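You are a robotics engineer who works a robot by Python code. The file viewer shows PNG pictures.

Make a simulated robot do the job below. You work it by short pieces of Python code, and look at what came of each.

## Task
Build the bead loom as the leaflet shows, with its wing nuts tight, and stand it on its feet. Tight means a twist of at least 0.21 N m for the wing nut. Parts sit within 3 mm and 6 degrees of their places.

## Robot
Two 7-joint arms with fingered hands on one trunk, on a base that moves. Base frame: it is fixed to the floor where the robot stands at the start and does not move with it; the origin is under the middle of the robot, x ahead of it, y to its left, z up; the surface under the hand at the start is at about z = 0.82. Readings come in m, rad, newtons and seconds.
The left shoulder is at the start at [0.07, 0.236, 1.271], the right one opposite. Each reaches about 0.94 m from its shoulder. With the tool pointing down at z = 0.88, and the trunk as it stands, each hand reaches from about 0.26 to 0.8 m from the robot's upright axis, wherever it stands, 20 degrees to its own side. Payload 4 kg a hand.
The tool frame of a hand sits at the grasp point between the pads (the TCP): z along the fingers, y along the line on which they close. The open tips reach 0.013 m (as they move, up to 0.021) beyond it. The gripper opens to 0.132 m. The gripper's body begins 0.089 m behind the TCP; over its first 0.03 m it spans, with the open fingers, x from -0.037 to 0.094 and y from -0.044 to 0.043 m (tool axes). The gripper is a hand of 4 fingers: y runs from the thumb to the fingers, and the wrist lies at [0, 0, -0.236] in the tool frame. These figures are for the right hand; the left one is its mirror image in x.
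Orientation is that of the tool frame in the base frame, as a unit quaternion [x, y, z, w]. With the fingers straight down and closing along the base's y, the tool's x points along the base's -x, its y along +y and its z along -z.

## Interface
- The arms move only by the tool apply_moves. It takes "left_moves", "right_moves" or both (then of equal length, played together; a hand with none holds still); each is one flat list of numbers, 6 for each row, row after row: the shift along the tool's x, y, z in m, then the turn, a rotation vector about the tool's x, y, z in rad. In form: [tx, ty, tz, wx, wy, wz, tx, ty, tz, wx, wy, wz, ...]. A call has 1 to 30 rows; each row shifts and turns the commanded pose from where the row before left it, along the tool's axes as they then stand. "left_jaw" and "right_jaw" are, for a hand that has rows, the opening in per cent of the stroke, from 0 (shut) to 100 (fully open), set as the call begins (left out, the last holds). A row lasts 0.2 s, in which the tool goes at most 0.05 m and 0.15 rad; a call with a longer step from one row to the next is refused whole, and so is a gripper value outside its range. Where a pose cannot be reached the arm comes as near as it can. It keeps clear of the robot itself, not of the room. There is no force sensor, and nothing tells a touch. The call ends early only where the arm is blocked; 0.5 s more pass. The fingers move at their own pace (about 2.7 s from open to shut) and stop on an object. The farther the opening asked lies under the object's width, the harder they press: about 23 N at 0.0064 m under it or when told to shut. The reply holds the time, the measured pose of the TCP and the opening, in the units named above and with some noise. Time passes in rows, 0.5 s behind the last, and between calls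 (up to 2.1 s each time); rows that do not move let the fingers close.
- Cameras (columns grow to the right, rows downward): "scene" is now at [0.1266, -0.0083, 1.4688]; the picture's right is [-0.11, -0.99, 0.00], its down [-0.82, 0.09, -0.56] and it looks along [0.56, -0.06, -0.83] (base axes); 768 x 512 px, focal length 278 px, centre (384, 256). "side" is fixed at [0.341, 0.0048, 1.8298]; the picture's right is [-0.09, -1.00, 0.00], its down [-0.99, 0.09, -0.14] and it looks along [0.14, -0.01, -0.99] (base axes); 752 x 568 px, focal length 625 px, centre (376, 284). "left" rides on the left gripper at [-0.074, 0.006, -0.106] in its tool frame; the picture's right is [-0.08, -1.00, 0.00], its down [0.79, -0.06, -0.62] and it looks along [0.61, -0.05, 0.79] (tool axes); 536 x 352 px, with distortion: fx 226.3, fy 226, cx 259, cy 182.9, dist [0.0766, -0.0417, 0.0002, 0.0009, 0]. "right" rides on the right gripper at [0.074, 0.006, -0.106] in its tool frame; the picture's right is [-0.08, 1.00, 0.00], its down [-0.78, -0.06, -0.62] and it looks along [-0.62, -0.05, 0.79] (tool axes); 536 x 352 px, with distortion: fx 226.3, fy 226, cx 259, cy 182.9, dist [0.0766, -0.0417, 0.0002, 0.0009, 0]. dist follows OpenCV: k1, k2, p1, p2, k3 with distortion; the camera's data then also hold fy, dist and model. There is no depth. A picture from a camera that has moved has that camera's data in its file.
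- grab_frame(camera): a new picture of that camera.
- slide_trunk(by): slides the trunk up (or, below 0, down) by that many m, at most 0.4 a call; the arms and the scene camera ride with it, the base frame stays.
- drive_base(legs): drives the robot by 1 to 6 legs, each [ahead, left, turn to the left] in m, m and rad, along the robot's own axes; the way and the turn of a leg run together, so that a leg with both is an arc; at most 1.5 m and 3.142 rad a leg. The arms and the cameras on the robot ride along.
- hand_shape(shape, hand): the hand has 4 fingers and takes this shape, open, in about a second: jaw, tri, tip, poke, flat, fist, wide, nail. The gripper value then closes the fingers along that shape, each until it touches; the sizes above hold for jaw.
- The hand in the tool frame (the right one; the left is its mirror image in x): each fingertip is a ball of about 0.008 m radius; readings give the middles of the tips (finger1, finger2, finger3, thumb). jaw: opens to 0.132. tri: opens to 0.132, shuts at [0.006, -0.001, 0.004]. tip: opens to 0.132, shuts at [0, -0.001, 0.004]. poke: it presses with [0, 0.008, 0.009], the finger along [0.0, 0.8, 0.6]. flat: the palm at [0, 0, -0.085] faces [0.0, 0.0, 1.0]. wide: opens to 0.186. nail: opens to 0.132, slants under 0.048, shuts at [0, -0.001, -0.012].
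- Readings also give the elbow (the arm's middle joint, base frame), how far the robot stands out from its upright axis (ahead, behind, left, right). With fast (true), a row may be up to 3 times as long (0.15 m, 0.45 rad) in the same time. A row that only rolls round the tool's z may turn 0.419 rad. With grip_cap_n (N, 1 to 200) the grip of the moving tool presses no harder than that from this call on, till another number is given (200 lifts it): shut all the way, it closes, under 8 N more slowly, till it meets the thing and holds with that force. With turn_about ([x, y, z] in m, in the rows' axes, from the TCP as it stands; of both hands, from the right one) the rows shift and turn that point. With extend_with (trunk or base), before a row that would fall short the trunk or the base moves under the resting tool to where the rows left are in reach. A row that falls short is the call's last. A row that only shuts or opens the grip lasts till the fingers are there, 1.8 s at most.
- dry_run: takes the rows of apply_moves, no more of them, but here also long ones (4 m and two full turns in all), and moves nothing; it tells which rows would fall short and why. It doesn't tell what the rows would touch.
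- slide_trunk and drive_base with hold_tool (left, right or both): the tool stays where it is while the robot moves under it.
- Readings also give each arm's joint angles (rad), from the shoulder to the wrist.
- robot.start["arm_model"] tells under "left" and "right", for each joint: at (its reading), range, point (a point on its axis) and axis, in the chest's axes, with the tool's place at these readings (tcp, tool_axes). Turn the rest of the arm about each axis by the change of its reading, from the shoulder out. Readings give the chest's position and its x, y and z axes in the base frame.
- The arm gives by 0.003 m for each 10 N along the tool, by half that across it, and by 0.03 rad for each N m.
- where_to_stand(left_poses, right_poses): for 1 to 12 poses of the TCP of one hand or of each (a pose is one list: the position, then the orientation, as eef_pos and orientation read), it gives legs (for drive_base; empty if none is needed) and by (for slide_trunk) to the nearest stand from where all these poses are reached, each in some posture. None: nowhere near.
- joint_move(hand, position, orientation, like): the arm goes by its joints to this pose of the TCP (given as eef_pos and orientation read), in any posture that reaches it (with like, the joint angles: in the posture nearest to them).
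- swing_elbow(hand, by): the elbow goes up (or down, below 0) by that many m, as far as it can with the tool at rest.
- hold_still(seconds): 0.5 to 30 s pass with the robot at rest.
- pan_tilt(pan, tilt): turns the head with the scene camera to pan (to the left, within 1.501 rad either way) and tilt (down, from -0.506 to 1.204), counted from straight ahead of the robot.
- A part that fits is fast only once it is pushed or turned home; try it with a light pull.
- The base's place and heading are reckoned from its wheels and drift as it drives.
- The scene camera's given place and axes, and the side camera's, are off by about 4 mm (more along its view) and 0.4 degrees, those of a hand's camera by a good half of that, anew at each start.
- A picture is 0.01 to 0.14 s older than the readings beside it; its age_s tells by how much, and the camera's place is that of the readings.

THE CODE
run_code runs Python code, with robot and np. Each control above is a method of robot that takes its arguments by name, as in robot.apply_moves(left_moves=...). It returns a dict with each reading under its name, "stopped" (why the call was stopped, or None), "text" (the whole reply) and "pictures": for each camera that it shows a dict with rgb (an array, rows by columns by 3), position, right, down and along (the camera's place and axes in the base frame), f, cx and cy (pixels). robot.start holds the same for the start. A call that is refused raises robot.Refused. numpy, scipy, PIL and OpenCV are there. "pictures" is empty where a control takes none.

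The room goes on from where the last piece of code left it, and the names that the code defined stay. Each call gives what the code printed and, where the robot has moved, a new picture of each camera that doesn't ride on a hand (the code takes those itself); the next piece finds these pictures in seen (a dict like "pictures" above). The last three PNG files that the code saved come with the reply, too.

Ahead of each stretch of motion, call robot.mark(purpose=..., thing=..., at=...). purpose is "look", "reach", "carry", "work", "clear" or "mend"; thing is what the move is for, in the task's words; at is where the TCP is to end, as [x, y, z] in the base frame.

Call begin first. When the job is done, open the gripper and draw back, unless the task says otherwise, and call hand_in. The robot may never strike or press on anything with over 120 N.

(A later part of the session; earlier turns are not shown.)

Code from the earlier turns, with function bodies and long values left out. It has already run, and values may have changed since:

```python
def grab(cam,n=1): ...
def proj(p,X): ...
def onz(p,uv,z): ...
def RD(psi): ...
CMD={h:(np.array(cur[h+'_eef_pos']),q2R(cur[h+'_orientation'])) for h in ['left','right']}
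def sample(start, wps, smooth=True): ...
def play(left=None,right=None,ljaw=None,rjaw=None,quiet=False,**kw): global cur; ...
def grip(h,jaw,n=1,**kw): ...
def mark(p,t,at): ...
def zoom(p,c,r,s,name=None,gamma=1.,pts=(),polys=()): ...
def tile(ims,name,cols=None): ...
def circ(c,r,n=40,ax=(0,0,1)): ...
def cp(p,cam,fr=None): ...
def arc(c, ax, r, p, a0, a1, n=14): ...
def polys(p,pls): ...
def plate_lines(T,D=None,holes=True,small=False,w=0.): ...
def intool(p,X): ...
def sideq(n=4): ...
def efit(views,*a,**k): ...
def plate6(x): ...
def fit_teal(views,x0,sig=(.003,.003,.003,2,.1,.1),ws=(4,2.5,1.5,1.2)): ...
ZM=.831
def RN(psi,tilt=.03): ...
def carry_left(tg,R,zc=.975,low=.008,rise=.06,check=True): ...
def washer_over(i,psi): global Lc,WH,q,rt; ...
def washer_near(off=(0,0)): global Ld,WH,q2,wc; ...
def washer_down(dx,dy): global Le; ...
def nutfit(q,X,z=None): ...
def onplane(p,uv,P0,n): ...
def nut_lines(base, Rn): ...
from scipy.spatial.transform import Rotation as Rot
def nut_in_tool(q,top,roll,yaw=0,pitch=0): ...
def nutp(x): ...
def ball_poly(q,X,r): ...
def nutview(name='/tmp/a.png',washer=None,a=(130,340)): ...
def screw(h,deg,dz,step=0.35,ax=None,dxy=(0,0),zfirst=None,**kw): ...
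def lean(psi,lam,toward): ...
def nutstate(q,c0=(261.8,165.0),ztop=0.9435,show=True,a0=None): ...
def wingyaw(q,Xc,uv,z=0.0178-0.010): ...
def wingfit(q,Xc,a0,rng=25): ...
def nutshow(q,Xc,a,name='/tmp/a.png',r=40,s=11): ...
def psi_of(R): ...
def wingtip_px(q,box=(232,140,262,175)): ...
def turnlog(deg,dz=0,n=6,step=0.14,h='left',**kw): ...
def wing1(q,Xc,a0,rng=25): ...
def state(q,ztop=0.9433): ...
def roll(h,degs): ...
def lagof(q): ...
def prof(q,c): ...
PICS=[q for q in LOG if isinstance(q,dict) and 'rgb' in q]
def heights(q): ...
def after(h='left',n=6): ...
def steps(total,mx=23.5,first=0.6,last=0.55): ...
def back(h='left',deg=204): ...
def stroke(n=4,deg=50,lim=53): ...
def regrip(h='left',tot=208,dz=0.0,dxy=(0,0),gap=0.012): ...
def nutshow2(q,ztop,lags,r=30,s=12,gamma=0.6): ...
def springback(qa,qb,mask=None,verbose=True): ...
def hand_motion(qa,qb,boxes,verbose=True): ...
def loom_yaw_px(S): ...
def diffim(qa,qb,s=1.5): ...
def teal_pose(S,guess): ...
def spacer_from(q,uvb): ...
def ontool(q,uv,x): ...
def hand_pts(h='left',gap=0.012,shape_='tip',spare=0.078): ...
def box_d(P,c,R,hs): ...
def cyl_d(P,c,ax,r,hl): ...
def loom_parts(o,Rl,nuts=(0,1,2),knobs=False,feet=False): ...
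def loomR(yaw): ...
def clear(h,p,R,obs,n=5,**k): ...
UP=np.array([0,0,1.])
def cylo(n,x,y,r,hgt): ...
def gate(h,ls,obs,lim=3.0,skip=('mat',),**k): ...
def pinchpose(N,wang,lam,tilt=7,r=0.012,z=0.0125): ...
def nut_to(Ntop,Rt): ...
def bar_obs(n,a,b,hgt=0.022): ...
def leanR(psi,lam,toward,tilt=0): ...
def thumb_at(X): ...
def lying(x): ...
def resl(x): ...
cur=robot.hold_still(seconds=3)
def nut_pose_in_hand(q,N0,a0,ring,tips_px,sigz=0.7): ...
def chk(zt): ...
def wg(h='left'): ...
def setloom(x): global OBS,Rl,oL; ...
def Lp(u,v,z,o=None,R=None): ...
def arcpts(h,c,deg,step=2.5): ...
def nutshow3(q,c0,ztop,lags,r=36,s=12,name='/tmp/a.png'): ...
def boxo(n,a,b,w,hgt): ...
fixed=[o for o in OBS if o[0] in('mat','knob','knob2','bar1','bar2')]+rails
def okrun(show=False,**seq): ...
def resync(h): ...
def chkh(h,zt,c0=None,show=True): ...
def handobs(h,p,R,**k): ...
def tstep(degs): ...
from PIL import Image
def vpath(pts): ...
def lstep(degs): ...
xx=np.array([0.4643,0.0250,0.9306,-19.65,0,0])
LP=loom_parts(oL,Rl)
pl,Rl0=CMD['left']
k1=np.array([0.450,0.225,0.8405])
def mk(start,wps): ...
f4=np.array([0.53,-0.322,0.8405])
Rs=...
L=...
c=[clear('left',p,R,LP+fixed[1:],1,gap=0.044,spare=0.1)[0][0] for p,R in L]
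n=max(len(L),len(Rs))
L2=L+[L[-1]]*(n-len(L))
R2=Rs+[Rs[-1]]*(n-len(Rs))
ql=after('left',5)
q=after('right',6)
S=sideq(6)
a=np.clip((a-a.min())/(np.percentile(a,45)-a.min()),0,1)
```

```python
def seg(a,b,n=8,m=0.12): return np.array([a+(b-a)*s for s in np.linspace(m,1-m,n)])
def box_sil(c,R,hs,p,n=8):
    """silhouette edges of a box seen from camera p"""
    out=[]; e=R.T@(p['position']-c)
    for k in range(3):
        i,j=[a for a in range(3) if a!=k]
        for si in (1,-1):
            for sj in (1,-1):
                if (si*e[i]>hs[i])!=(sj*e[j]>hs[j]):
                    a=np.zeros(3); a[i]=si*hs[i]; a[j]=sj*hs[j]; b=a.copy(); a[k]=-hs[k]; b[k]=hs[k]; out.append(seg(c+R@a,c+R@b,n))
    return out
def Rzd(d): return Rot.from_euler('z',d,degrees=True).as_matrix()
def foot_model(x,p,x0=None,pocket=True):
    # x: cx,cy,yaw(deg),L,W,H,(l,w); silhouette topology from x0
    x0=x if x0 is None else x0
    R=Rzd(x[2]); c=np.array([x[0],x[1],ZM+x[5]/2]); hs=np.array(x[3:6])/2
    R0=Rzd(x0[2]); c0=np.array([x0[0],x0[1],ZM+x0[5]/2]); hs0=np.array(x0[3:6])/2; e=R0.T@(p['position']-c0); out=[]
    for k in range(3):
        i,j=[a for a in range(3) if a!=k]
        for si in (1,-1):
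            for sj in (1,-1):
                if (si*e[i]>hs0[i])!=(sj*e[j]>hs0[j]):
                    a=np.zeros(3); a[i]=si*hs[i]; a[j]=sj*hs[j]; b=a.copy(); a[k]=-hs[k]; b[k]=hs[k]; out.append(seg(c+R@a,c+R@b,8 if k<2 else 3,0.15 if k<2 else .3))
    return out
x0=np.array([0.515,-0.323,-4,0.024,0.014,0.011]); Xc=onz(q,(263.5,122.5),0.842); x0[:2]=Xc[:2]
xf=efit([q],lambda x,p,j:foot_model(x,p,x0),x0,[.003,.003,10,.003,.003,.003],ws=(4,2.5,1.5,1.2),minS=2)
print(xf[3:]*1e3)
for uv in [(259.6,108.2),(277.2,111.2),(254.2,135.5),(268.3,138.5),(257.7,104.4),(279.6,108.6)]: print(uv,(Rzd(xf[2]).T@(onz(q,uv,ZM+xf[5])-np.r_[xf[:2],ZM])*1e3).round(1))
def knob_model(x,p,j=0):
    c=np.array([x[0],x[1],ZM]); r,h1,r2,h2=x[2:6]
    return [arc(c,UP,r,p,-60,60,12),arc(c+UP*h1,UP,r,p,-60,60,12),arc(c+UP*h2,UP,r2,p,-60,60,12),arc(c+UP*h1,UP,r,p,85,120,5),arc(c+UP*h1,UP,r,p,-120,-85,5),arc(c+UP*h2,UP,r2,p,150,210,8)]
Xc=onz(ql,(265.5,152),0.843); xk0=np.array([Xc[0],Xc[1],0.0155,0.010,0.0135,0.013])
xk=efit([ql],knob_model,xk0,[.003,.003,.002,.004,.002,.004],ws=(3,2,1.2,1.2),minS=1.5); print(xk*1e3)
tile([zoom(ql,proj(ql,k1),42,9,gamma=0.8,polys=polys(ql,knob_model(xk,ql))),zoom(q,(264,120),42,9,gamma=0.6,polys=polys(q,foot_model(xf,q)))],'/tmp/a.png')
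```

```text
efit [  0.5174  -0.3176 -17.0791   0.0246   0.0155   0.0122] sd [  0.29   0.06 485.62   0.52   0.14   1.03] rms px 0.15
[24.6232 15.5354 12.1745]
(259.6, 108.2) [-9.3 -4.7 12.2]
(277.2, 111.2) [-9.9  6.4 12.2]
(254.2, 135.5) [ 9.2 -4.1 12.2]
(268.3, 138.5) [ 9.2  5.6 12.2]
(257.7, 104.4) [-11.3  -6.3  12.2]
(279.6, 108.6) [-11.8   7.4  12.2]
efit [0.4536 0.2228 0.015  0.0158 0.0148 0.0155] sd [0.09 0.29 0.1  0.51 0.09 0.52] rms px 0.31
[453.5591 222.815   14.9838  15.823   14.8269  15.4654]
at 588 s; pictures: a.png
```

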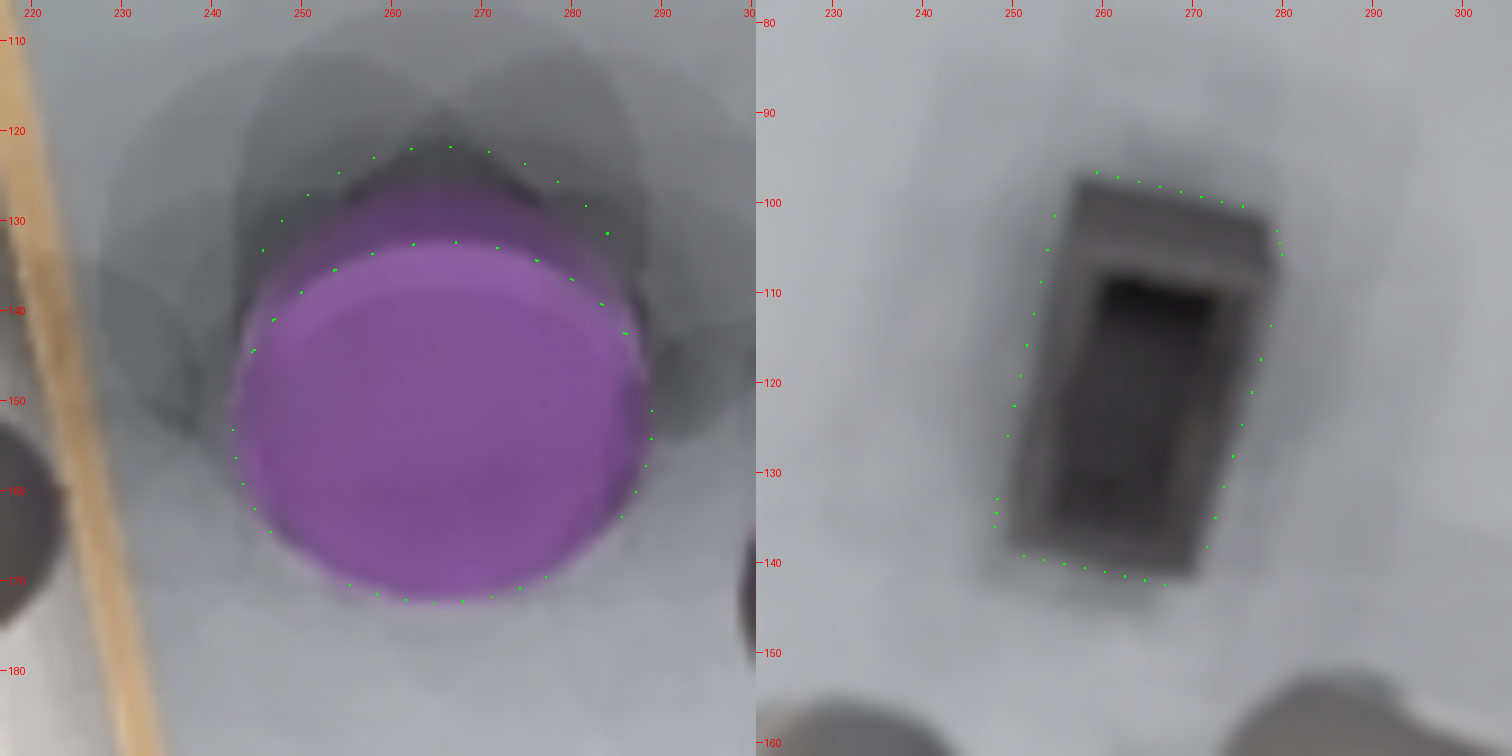

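```python
def purple(p):
    p=dict(p); a=p['rgb'].astype(float); m=(a[...,0]+a[...,2])/2-a[...,1]; p['img']=np.dstack([m*4]*3); return p
for nm,p,c in (('L',ql,proj(ql,k1)),):
    a=p['rgb'].astype(float); print(np.c_[np.arange(120,178),a[120:178,264:268].mean(1).round()].astype(int).tolist())
k2=np.array([0.638,0.211,0.838])
sc=cp(grab('scene',4),'scene')
tile([zoom(S,proj(S,k2),18,14),zoom(sc,proj(sc,k1),14,18),zoom(sc,proj(sc,k2),14,18)],'/tmp/a.png')
Image.fromarray(ql['rgb'].astype(np.uint8)).resize((1072,704),Image.BICUBIC).save('/tmp/b.png')
Image.fromarray(q['rgb'].astype(np.uint8)).resize((1072,704),Image.BICUBIC).save('/tmp/c.png')
```

```text
[[120, 71, 72, 74], [121, 62, 63, 66], [122, 56, 56, 59], [123, 53, 54, 56], [124, 53, 53, 56], [125, 54, 50, 59], [126, 57, 47, 66], [127, 62, 45, 74], [128, 66, 43, 79], [129, 70, 45, 84], [130, 73, 46, 88], [131, 76, 46, 92], [132, 88, 53, 106], [133, 110, 70, 131], [134, 120, 75, 143], [135, 121, 74, 144], [136, 122, 74, 144], [137, 119, 72, 141], [138, 110, 65, 132], [139, 108, 64, 130], [140, 108, 64, 130], [141, 107, 64, 128], [142, 107, 64, 128], [143, 106, 64, 127], [144, 106, 64, 127], [145, 107, 64, 127], [146, 108, 64, 128], [147, 107, 64, 128], [148, 108, 64, 130], [149, 108, 64, 129], [150, 107, 64, 128], [151, 106, 63, 128], [152, 105, 63, 126], [153, 106, 63, 126], [154, 105, 62, 126], [155, 104, 62, 125], [156, 104, 62, 124], [157, 104, 61, 124], [158, 102, 60, 123], [159, 102, 59, 122], [160, 101, 59, 122], [161, 102, 59, 122], [162, 102, 58, 122], [163, 103, 59, 124], [164, 103, 58, 124], [165, 104, 60, 125], [166, 105, 61, 127], [167, 106, 62, 128], [168, 108, 62, 130], [169, 110, 64, 133], [170, 111, 66, 134], [171, 110, 69, 132], [172, 119, 90, 138], [173, 138, 124, 152], [174, 140, 136, 150], [175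, 137, 138, 145], [176, 136, 138, 144], [177, 138, 139, 146]]
at 588 s; pictures: a.png, b.png, c.png
```

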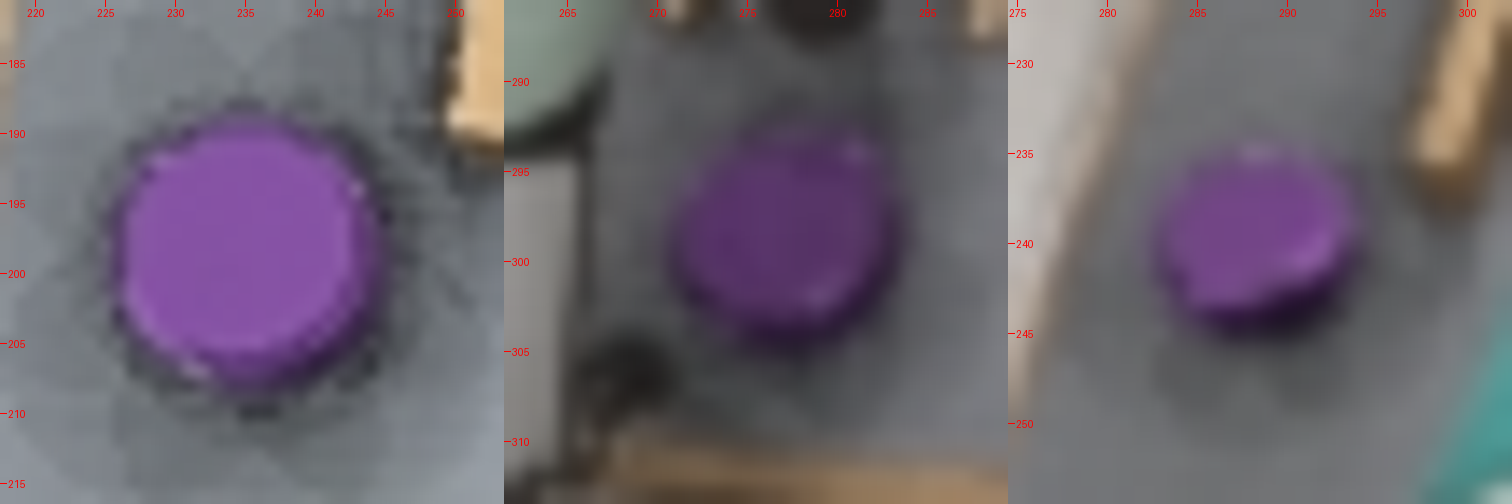

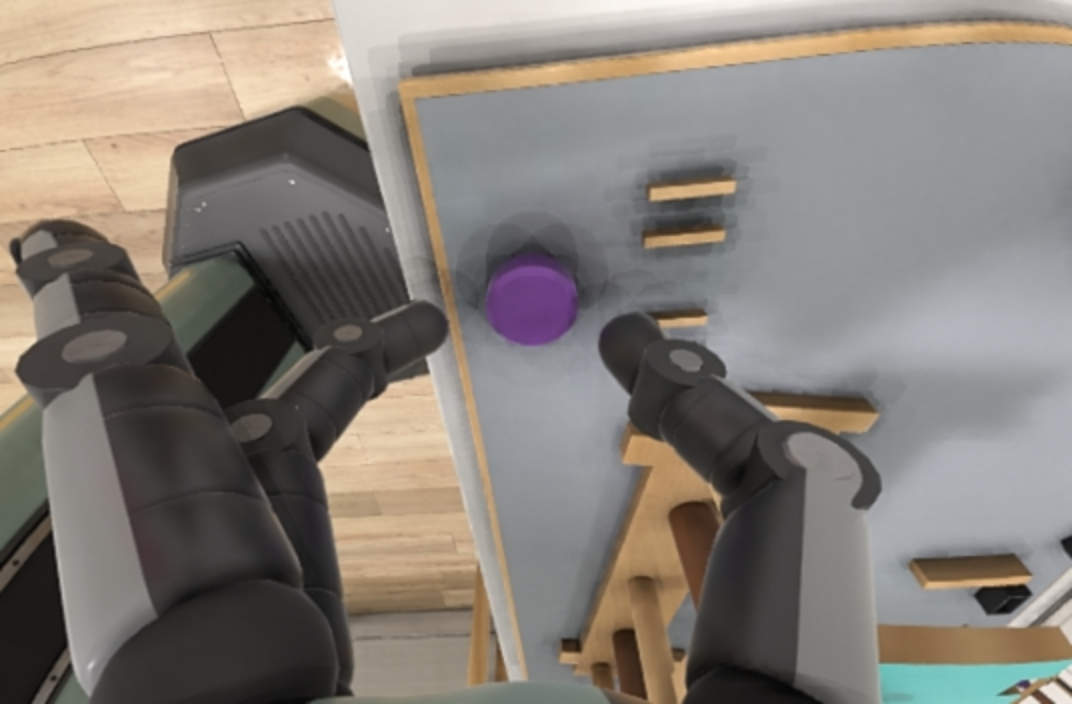

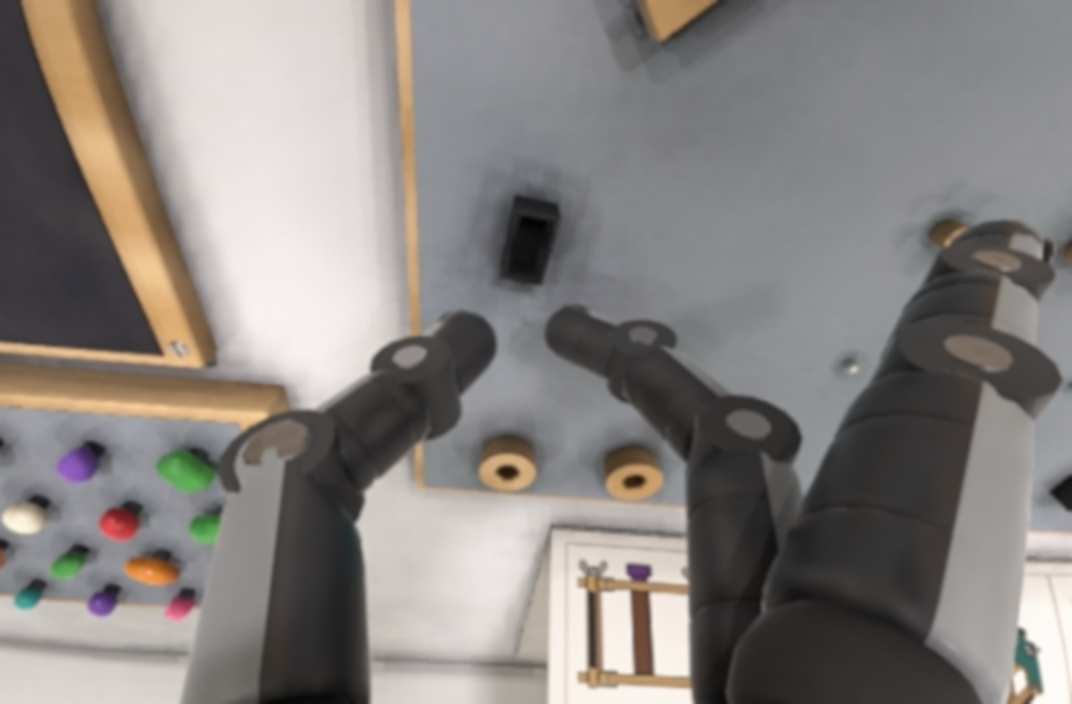

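```python
q8=grab('right',10)
tile([zoom(q8,(318,310),(44,42),12),zoom(S,(500,112),(50,30),10)],'/tmp/a.png',1)
```

```text
at 588 s; pictures: none, as the robot has not moved
```

View /tmp/a.png

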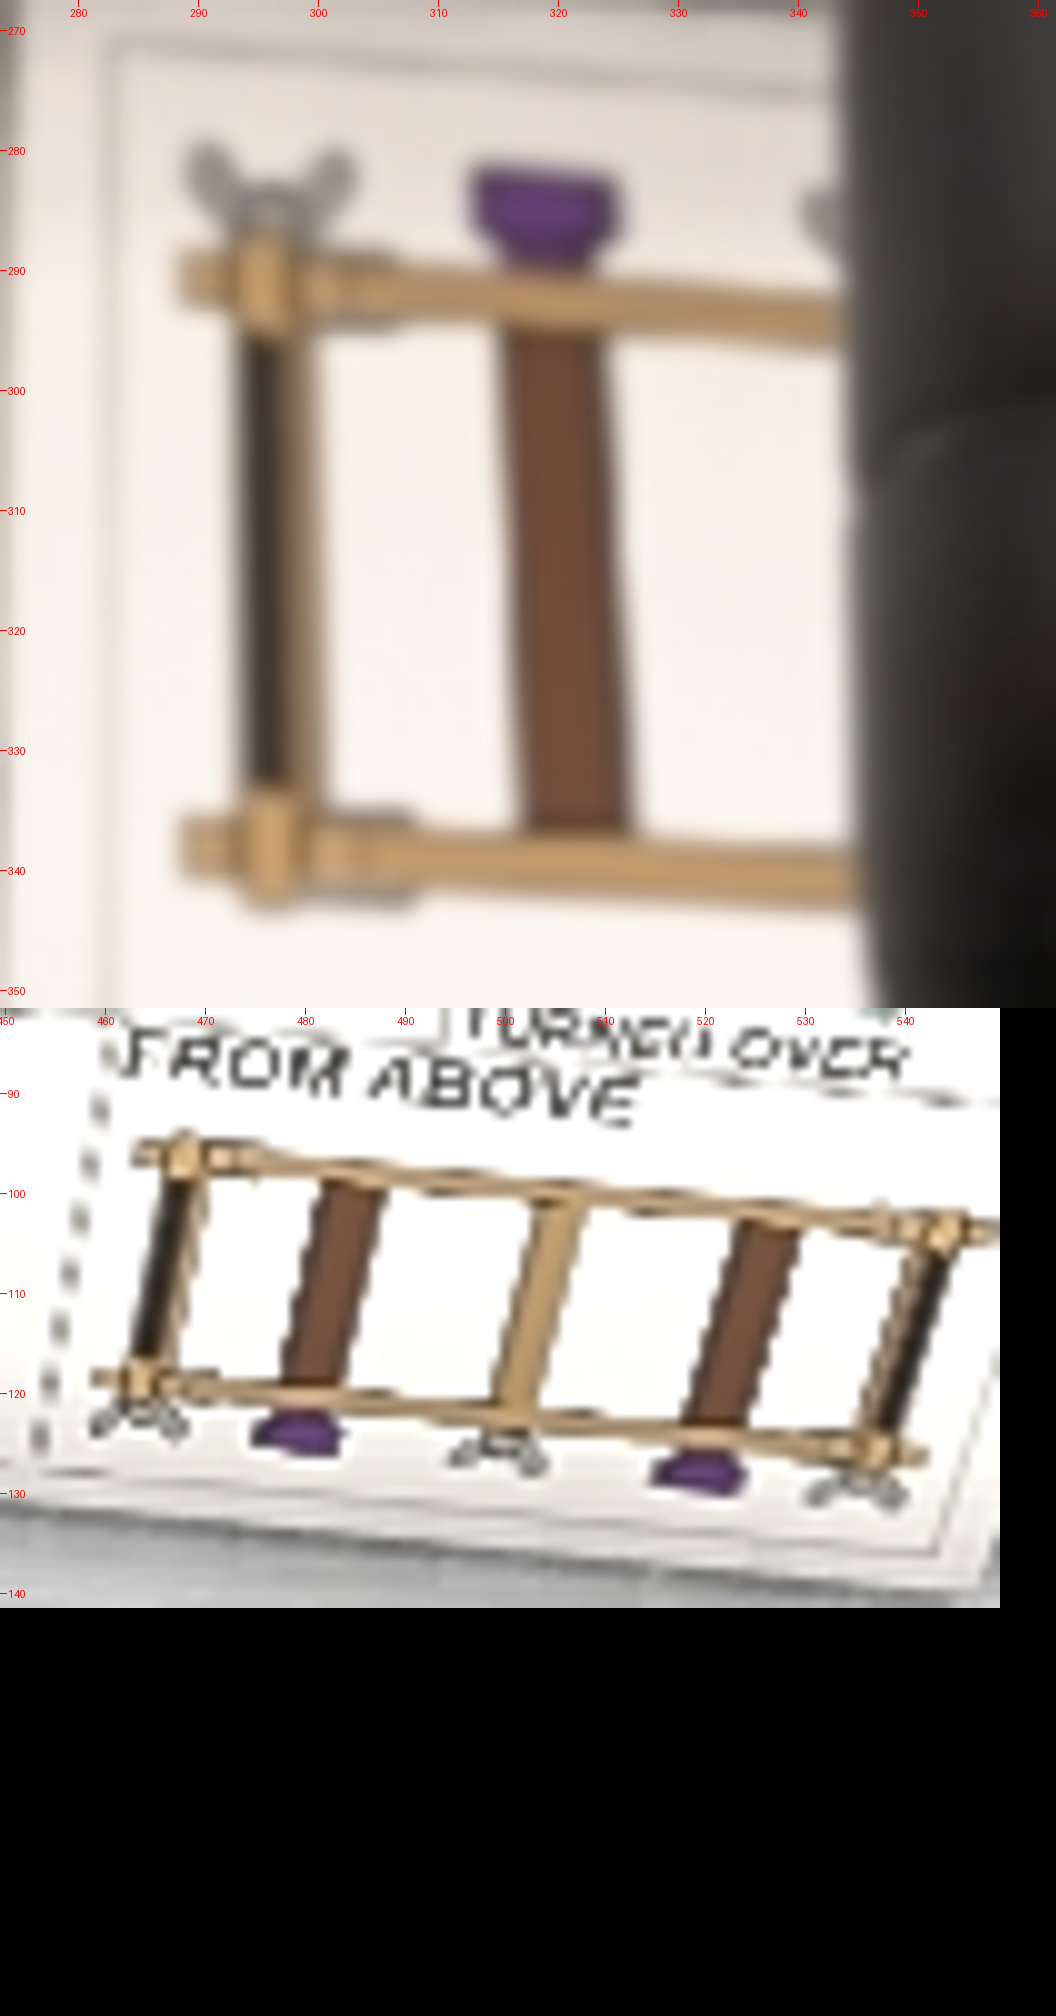

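```python
def knob_sil(c,p,r=0.015,z0=0.008,z1=0.0155,r2=0.013,z2=0.018,ax=UP,inner=False):
    out=[arc(c+ax*z0,ax,r,p,-50,50,10),arc(c+ax*(z0+z1)/2,ax,r,p,80,100,3),arc(c+ax*(z0+z1)/2,ax,r,p,-100,-80,3)]
    d=p['position']-c; el=np.arctan2(d@ax,np.linalg.norm(d-ax*(d@ax)))
    if (z2-z1)*np.cos(el)>(r-r2)*np.sin(el): out.append(arc(c+ax*z2,ax,r2,p,140,220,8))
    else: out.append(arc(c+ax*z1,ax,r,p,125,235,10))
    if inner: out+=[arc(c+ax*z1,ax,r,p,-50,50,10),arc(c+ax*z2,ax,r2,p,-50,50,10)]
    return out
cand=[p for p in PICS[-70:] if abs(p['cmd'][0][0]-0.573)<0.01 and abs(p['cmd'][0][1]-0.12)<0.01]; print(len(cand)); pa=dict(cand[-1]); pa.pop('mask',None); ql.pop('mask',None)
def raw(p): p=dict(p); p['img']=p['rgb'].astype(float)*2; p.pop('mask',None); return p
def m(x,p,j):
    sh=dict(r=x[4],z0=x[5],z1=x[6],r2=x[7],z2=x[8]); A=np.array([x[0],x[1],ZM]); Bk=np.array([x[2],x[3],ZM])
    if j==0: return knob_sil(A,p,inner=True,**sh)
    if j==1: return knob_sil(A,p,**sh)+knob_sil(Bk,p,**sh)
    return knob_sil(Bk,p,**sh)
x0=np.array([0.4535,0.2228,0.637,0.2105,0.015,0.008,0.0155,0.013,0.018])
xk=efit([raw(ql),purple(pa),purple(S)],m,x0,[.003]*4+[.001,.003,.003,.001,.003],ws=(3,2,1.5,1.2),minS=2); print(xk*1e3)
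tile([zoom(ql,proj(ql,k1),36,7,gamma=0.8,polys=polys(ql,m(xk,ql,0))),zoom(pa,proj(pa,k1),28,9,polys=polys(pa,m(xk,pa,1))),zoom(pa,proj(pa,k2),36,7,polys=polys(pa,m(xk,pa,1))),zoom(S,proj(S,k2),18,14,polys=polys(S,m(xk,S,2)))],'/tmp/b.png',2)
```

```text
5
Traceback (most recent call last):
  File "code279", line 16, in <module>
    xk=efit([raw(ql),purple(pa),purple(S)],m,x0,[.003]*4+[.001,.003,.003,.001,.003],ws=(3,2,1.5,1.2),minS=2); print(xk*1e3)
  File "code31", line 3, in efit
    def efit(views,*a,**k): return _efit([p if 'img' in p else lin(p) for p in views],*a,**k)
                                   ~~~~~^^^^^^^^^^^^^^^^^^^^^^^^^^^^^^^^^^^^^^^^^^^^^^^^^^^^^
  File "code17", line 26, in efit
    s=least_squares(res,x,x_scale=np.minimum(sig,.01),loss='soft_l1'); x=s.x
  File "code17", line 25, in res
    return np.concatenate([((fproj(views[j],M[j][k])-e)*n).sum(1)*wt/.35 for j,k,e,n,wt in data]+[(x-x0)/sig])
                             ~~~~~~~~~~~~~~~~~~~~~~~^~
ValueError: operands could not be broadcast together with shapes (8,2) (10,2)
at 588 s; pictures: none, as the robot has not moved
```

```python
def knob_sil(c,p,r=0.015,z0=0.008,z1=0.0155,r2=0.013,z2=0.018,ax=UP,inner=False):
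    out=[arc(c+ax*z0,ax,r,p,-50,50,10),arc(c+ax*(z0+z1)/2,ax,r,p,80,100,3),arc(c+ax*(z0+z1)/2,ax,r,p,-100,-80,3)]
    d=p['position']-c; el=np.arctan2(d@ax,np.linalg.norm(d-ax*(d@ax)))
    if (z2-z1)*np.cos(el)>(r-r2)*np.sin(el): out.append(arc(c+ax*z2,ax,r2,p,135,225,10))
    else: out.append(arc(c+ax*z1,ax,r,p,135,225,10))
    if inner: out+=[arc(c+ax*z1,ax,r,p,-50,50,10),arc(c+ax*z2,ax,r2,p,-50,50,10)]
    return out
xk=efit([raw(ql),purple(pa),purple(S)],m,x0,[.003]*4+[.001,.003,.003,.001,.003],ws=(3,2,1.5,1.2),minS=2); print(xk*1e3)
tile([zoom(ql,proj(ql,k1),36,7,gamma=0.8,polys=polys(ql,m(xk,ql,0))),zoom(pa,proj(pa,k1),28,9,polys=polys(pa,m(xk,pa,1))),zoom(pa,proj(pa,k2),36,7,polys=polys(pa,m(xk,pa,1))),zoom(S,proj(S,k2),18,14,polys=polys(S,m(xk,S,2)))],'/tmp/b.png',2)
```

```text
efit [0.4532 0.2221 0.6362 0.2105 0.0151 0.0065 0.0141 0.0133 0.0173] sd [0.08 0.11 0.09 0.12 0.05 0.2  0.22 0.13 0.18] rms px 0.40
[453.2313 222.1074 636.1704 210.5242  15.1479   6.5297  14.1434  13.2796  17.2778]
at 588 s; pictures: b.png
```

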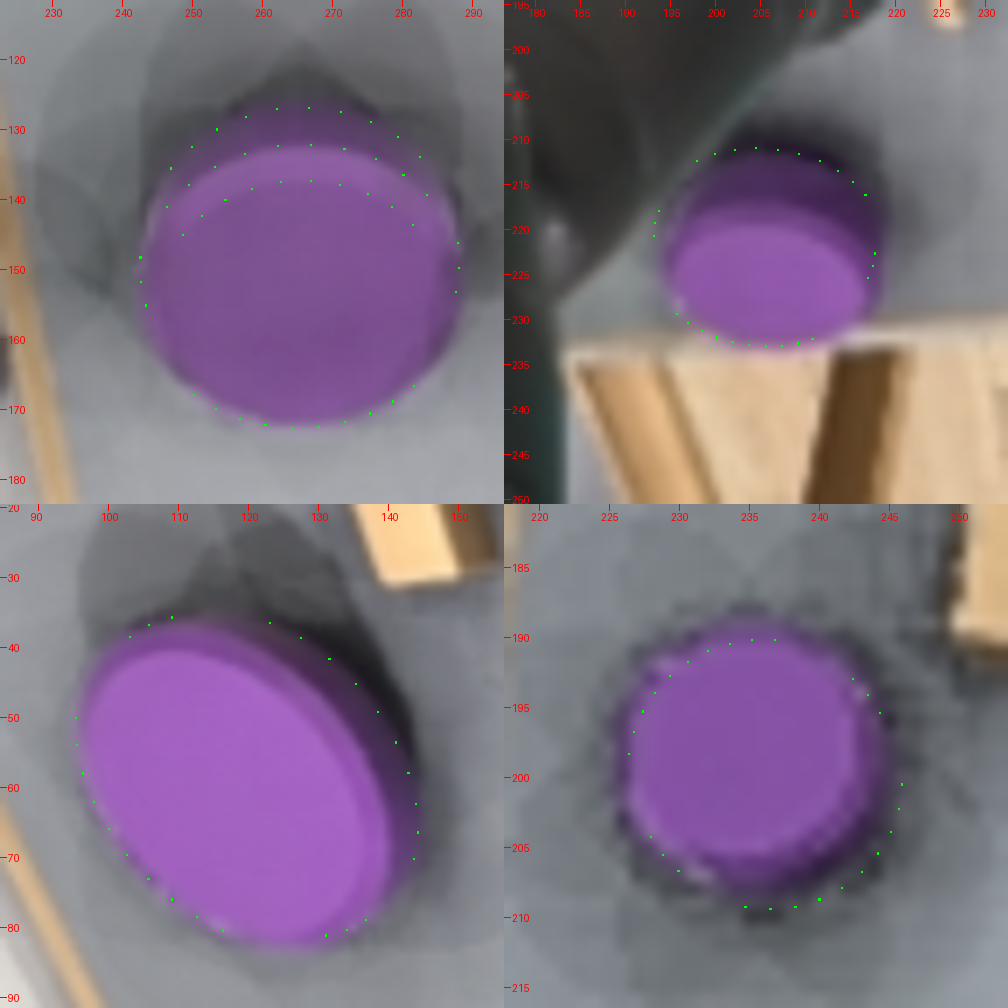

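```python
KS=dict(r=0.0151,z0=0.0065,z1=0.0143,r2=0.0133,z2=0.0174)
def kfit(p,c0,ax=UP,free=(0,1),show=True,sig=.003):
    def m(x,p_,j):
        c=np.array(c0,float); c[list(free)]=x; return knob_sil(c,p_,inner=True,ax=ax,**KS)
    x=efit([raw(p)],m,np.array(c0)[list(free)],[sig]*len(free),ws=(3,2,1.5,1.2),minS=2,verbose=show); c=np.array(c0,float); c[list(free)]=x; return c
K1=kfit(ql,np.r_[xk[:2],ZM]); bl=ql['tool'][0]-ql['cmd'][0]; print(K1,bl)
Rk=RN(70,.045)
tgt=K1+[0,0,0.0103]-Rk@np.array([0,-0.0012,0.0043]); print(tgt)
print(clear('left',tgt,Rk,LP+[fixed[0]]+fixed[2:],3,gap=0.044,spare=0.1))
L=sample(CMD['left'],[(tgt-bl+[0,0,0.008],Rk,.015),(tgt-bl,Rk,.008)],False)
assert okrun(False,left=L)
mark('reach','knob',tgt)
play(left=L,ljaw=0.040,quiet=True)
ql=after('left',4); K=kfit(ql,K1); print((intool(ql,K+[0,0,0.0103])*1e3).round(1))
zoom(ql,(261,165),50,8,'/tmp/a.png',gamma=0.8,polys=polys(ql,knob_sil(K,ql,inner=True,**KS)))
```

```text
efit [0.4534 0.2222] sd [0.08 0.05] rms px 0.22
[0.4534 0.2222 0.831 ] [ 0.0004  0.0003 -0.0011]
[0.4525 0.2225 0.8456]
[(np.float64(0.7), 'mat', [0.0, -32.0, 4.0]), (np.float64(2.4), 'rail3', [0.0, -32.0, 4.0]), (np.float64(8.7), 'rail2', [0.0, -32.0, 4.0])]
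  psi cmd 70.0 rot err [1.7 4.5 0.7] pos err [ 0.1  0.1 -0.4] tips [  0.3  28.    4.    0.4 -28.9   2.3]
efit [0.4531 0.2218] sd [0.08 0.06] rms px 0.38
[ 0.1 -1.3  5. ]
at 589 s; pictures: scene, side, a.png
```

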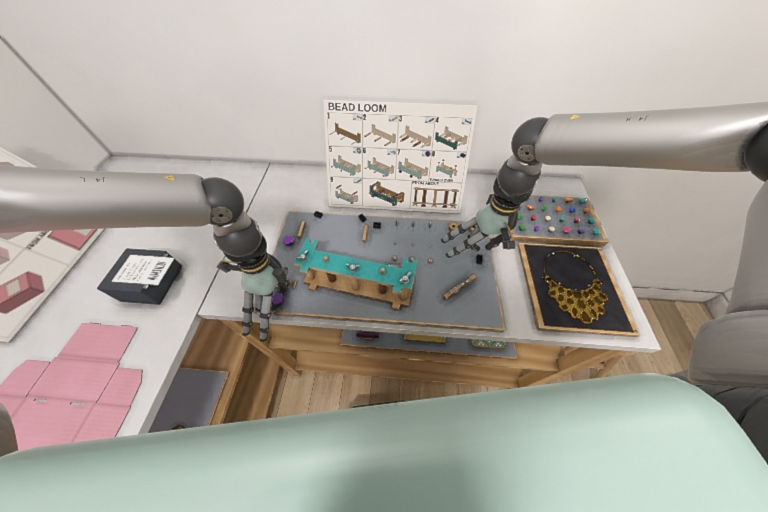

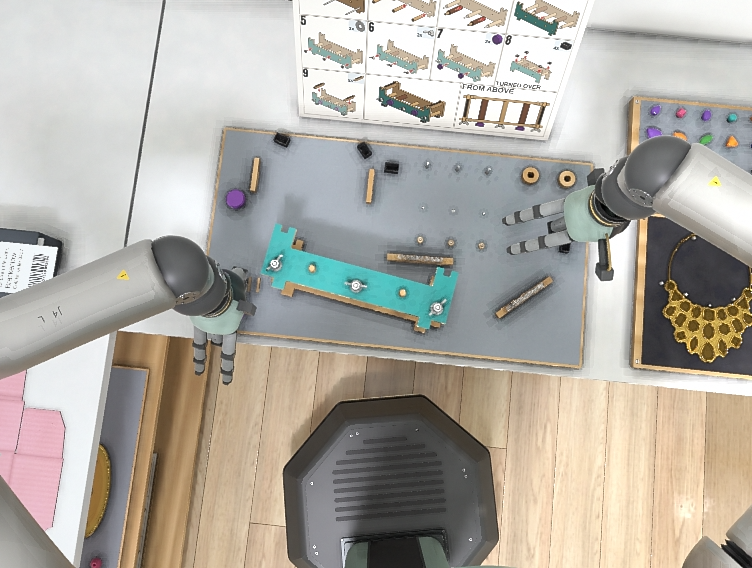

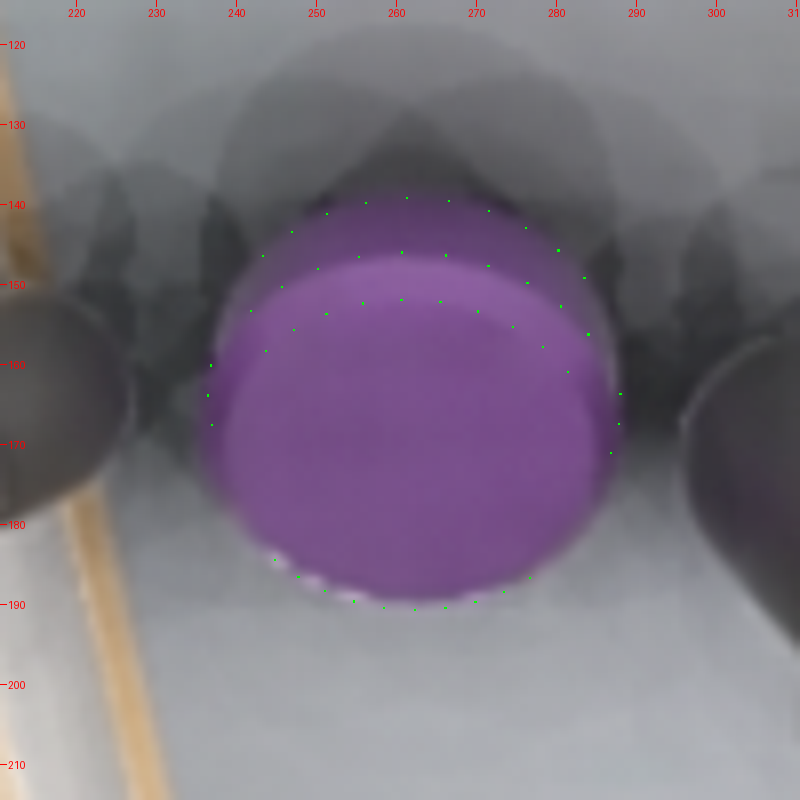

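```python
p,R=CMD['left']
play(left=[(p+[0,0,-0.0013],R)],quiet=True)
grip('left',0,grip_cap_n=7)
ql=after('left',4); K=kfit(ql,K1); print((intool(ql,K+[0,0,0.0103])*1e3).round(1))
zoom(ql,(261,165),50,8,'/tmp/a.png',gamma=0.8,polys=polys(ql,knob_sil(K,ql,inner=True,**KS)))
```

```text
left t=591.0 pos [0.4523 0.2211 0.8452] err mm [ 0.3 -1.1 -0.3] rot mrad [ 0.8  0.8 -0.8] open 0.0268 q [1.733, 0.693, -2.166, 1.948, -1.098, -0.023, -0.717]
  psi cmd 70.0 rot err [ 0.9  2.3 -0.2] pos err [ 0.5  0.2 -0.6] tips [ -0.2  16.9   5.3  -0.1 -25.5   2.7]
efit [0.4558 0.2218] sd [0.1  0.08] rms px 0.54
[-0.6 -3.5  3.4]
at 591 s; pictures: scene, side, a.png
```

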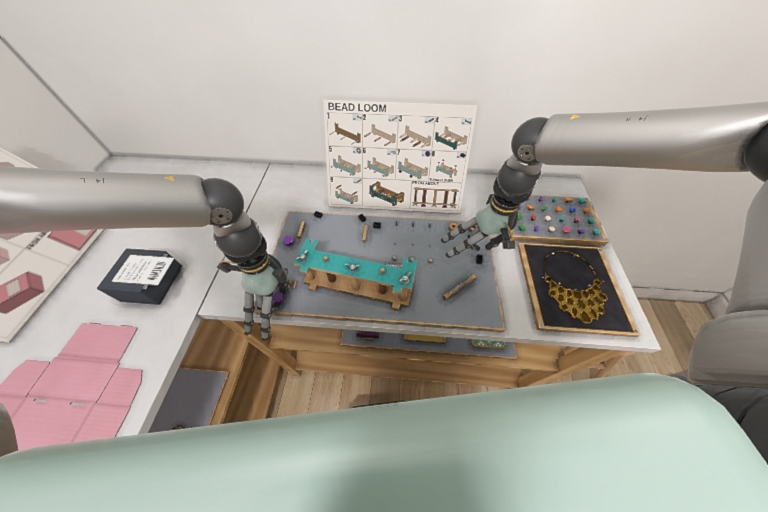

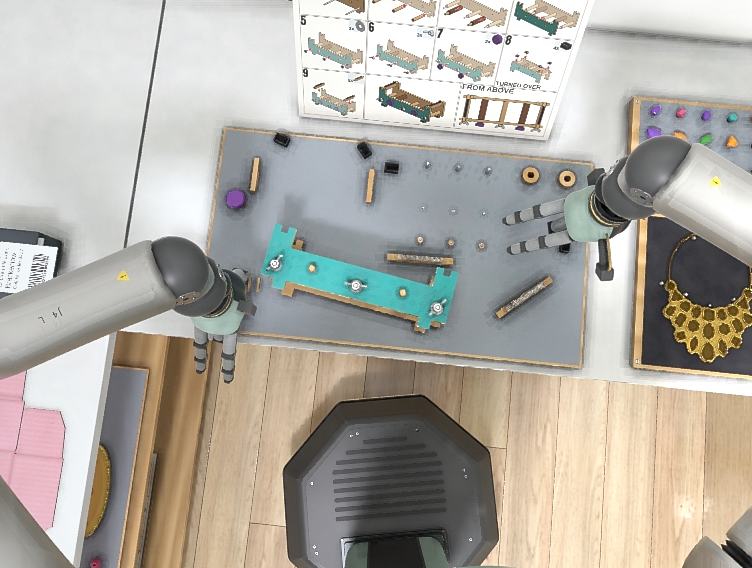

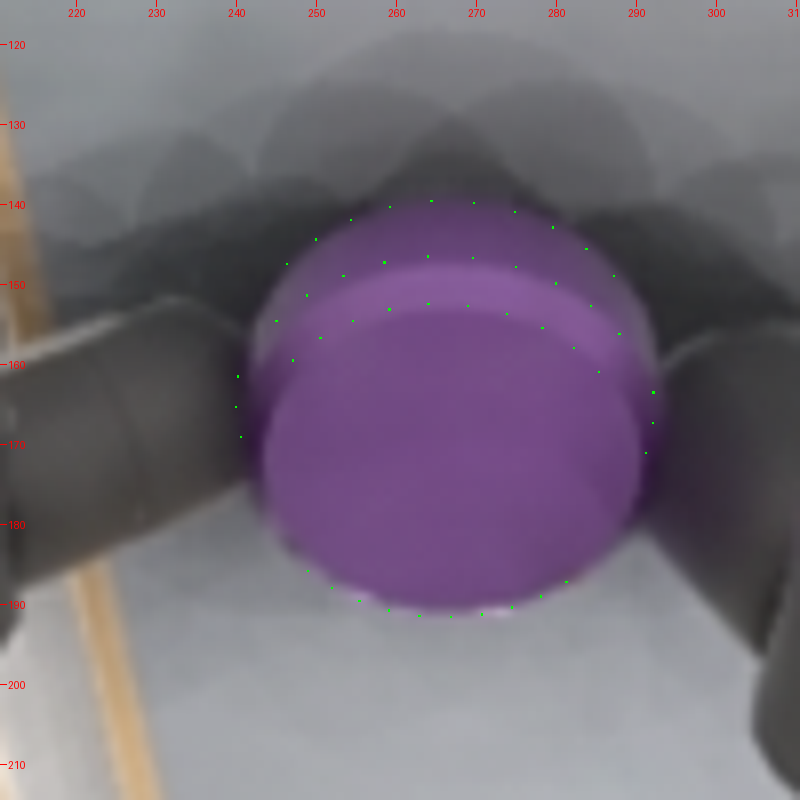

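```python
p,R=CMD['left']
offK=intool(ql,K)   # knob base in the tool frame
pinL=Lp(-68,8,0.941); print(pinL)
hv=pinL+[0,0,0.027]-R@offK-np.array([0.0002,0.0006,-0.001])
L=sample(CMD['left'],[(p+[0,0,0.012],None,.008),(p+[0,-0.005,0.11],None,.04),(np.array([0.465,0.185,0.99]),None,.04),(hv+[-0.005,0.015,0.006],None,.04),(hv,None,.015)])
gate('left',L,LP,8,gap=0.027,spare=0.1); assert okrun(False,left=L)
mark('carry','knob',hv)
play(left=L)
ql=after('left',6)
pt,Rt=ql['tool']; K=kfit(ql,pt+Rt@offK,free=(0,1,2)); print((intool(ql,K)*1e3).round(1),(offK*1e3).round(1))
zoom(ql,(261,150),63,7,'/tmp/a.png',gamma=0.8,polys=polys(ql,knob_sil(K,ql,inner=True,**KS)+[circ(pinL,0.005,16),arc(Lp(-68,8,0.9305),UP,0.005,ql,-90,90,8)]))
```

```text
[0.4947 0.0863 0.941 ]
rows 13 worst (np.float64(15.9), 'teal', [33.0, -40.0, -93.0])
left t=594.6 pos [0.4914 0.0868 0.9807] err mm [ 0.2  0.5 -2.2] rot mrad [ 2.9  4.8 -0.8] open 0.0265 q [1.957, 0.356, -2.007, 1.826, -1.22, 0.318, -0.483]
  psi cmd 70.0 rot err [3.8 6.4 0.6] pos err [ 0.5  1.  -1.5] tips [  0.1  18.3   4.7  -0.1 -25.5   2.7]
efit [0.495  0.0852 0.9652] sd [0.1  0.23 0.38] rms px 0.31
[ 0.9 -4.7 16. ] [-0.6 -4.  13.7]
at 595 s; pictures: scene, side, a.png
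```

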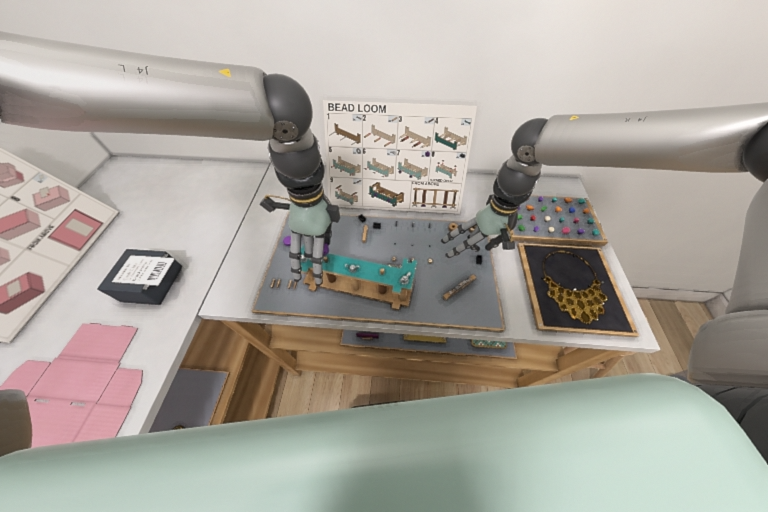

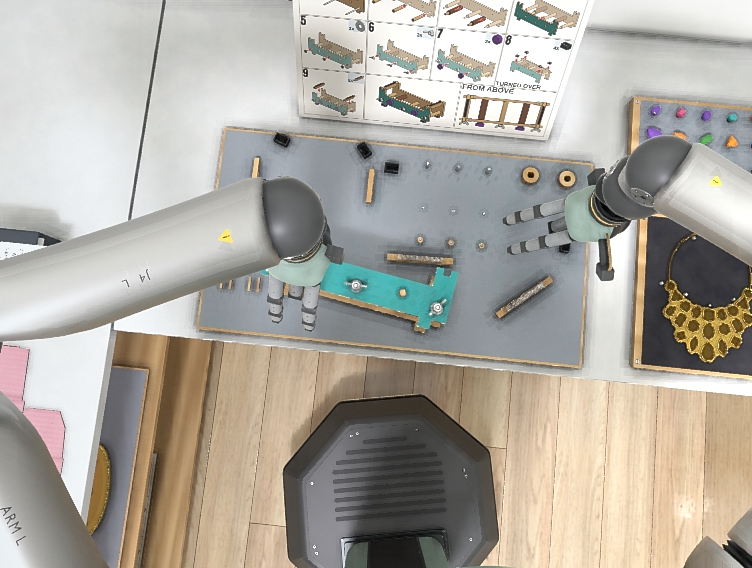

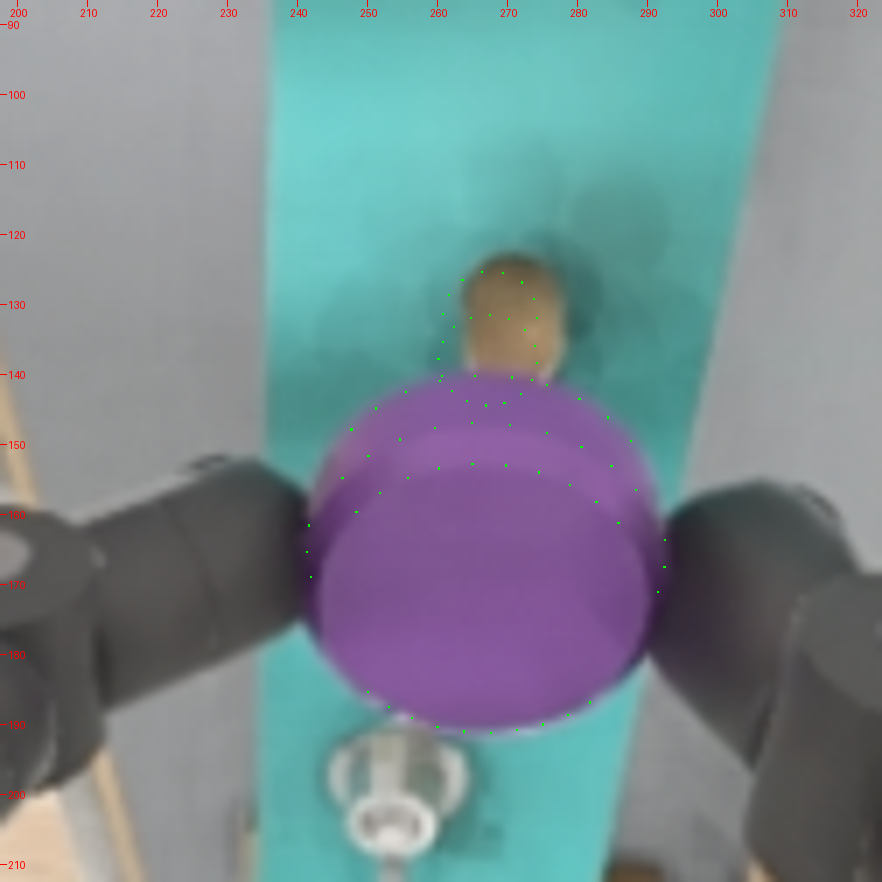

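```python
def pin_model(c,p,zb=0.9305,zt_=0.941,r=0.005,top=False):
    b=np.array([c[0],c[1],zb]); t=np.array([c[0],c[1],zt_]); out=[arc(b,UP,r,p,-80,80,12)]
    for a in (90,-90): out.append(seg(arc(b,UP,r,p,a,a,1)[0],arc(t,UP,r,p,a,a,1)[0],6))
    if top: out.append(arc(t,UP,r,p,100,260,10))
    return out
def tan_(p):
    p=dict(p); a=p['rgb'].astype(float); p['img']=np.dstack([(a[...,0]-a[...,1])*2]*3); p.pop('mask',None); return p
def pinfit(p,c0,**k):
    x=efit([tan_(p)],lambda x,p_,j:pin_model(x,p_,r=x[2],**k),[c0[0],c0[1],0.005],[.003,.003,.0004],ws=(5,3,1.5,1.2),minS=2); return np.array([x[0],x[1],0.941])
def kin(p,off,show=True):
    """knob base in the world for a held knob, its depth in the hand fixed"""
    pt,Rt=p['tool']; c0=pt+Rt@off
    def m(x,p_,j): return knob_sil(c0+np.array([x[0],x[1],0]),p_,inner=False,**KS)
    x=efit([purple(p)],m,[0,0],[.002,.002],ws=(3,2,1.5,1.2),minS=2,verbose=show); return c0+np.array([x[0],x[1],0])
P=pinfit(ql,pinL+[0.002,0.001,0]); K=kin(ql,offK); print(P,K,(intool(ql,K)*1e3).round(1),'diff mm',((P-K)*1e3).round(2))
x3=fit_teal([sideq(),ql],xx,sig=(.003,.003,.0005,2,.01,.01)); print((loomR(x3[3]).T@(P-np.r_[x3[:2],0])*1e3).round(1))
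zoom(ql,(261,150),63,7,'/tmp/a.png',gamma=0.8,polys=polys(ql,knob_sil(K,ql,inner=True,**KS)+pin_model(P,ql,top=True)+plate_lines(plate6(x3),small=True)))
```

```text
efit [0.4974 0.0874 0.0051] sd [0.08 0.15 0.08] rms px 0.11
efit [ 0.0005 -0.0001] sd [0.07 0.06] rms px 0.14
[0.4974 0.0874 0.941 ] [0.4954 0.0867 0.9675] [-0.7 -4.4 13.7] diff mm [  2.01   0.72 -26.51]
efit [  0.4661   0.0264   0.9298 -20.1617   0.0006   0.0045] sd [ 0.03  0.04  0.1  19.84  2.3   0.71] rms px 0.41
[-68.    8.4 941. ]
at 595 s; pictures: a.png
```

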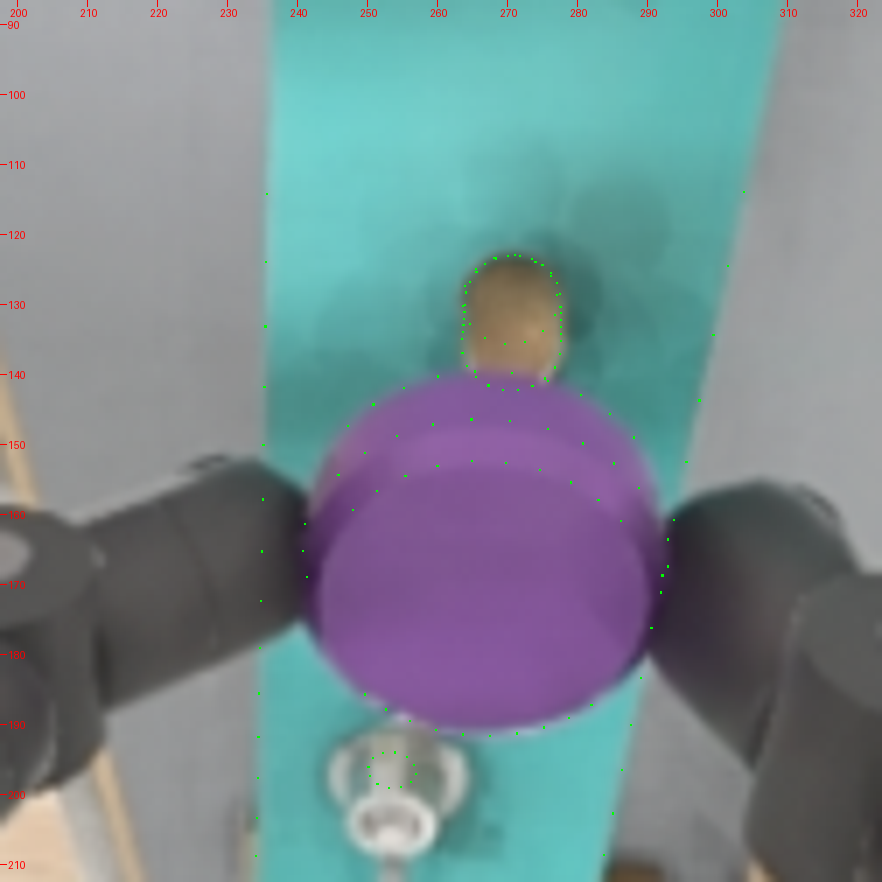

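```python
offK=intool(ql,K); K0px=proj(ql,K)
p,R=CMD['left']; d=P-K
L=[(p+[d[0],d[1],-0.012],R),(p+[d[0],d[1],-0.021],R),(p+[d[0],d[1],d[2]+0.002],R),(p+[d[0],d[1],d[2]-0.0005],R),(p+[d[0],d[1],d[2]-0.003],R)]
assert okrun(False,left=L)
mark('carry','knob',L[-1][0])
play(left=L,quiet=True)
def kshow():
    global ql,K
    ql=after('left',5); K=kin(ql,offK,False); print('knob',K,'tool',(intool(ql,K)*1e3).round(1),'vs pin',((K-P)*1e3).round(1),cur['left_opening'])
    pt,Rt=ql['tool']
    return zoom(ql,(264,160),50,7,None,gamma=0.8,polys=polys(ql,knob_sil(pt+Rt@offK,ql,inner=True,**KS)+plate_lines(plate6(x3),small=True)))
kshow().save('/tmp/a.png')
```

```text
psi cmd 70.0 rot err [3.1 5.1 0.3] pos err [ 0.4  1.5 -1.3] tips [ -0.1  15.    4.3   0.2 -22.    2.8]
knob [0.4973 0.0875 0.9382] tool [-0.3 -4.6 13.7] vs pin [-0.1  0.1 -2.8] 0.0243
at 596 s; pictures: scene, side, a.png
```

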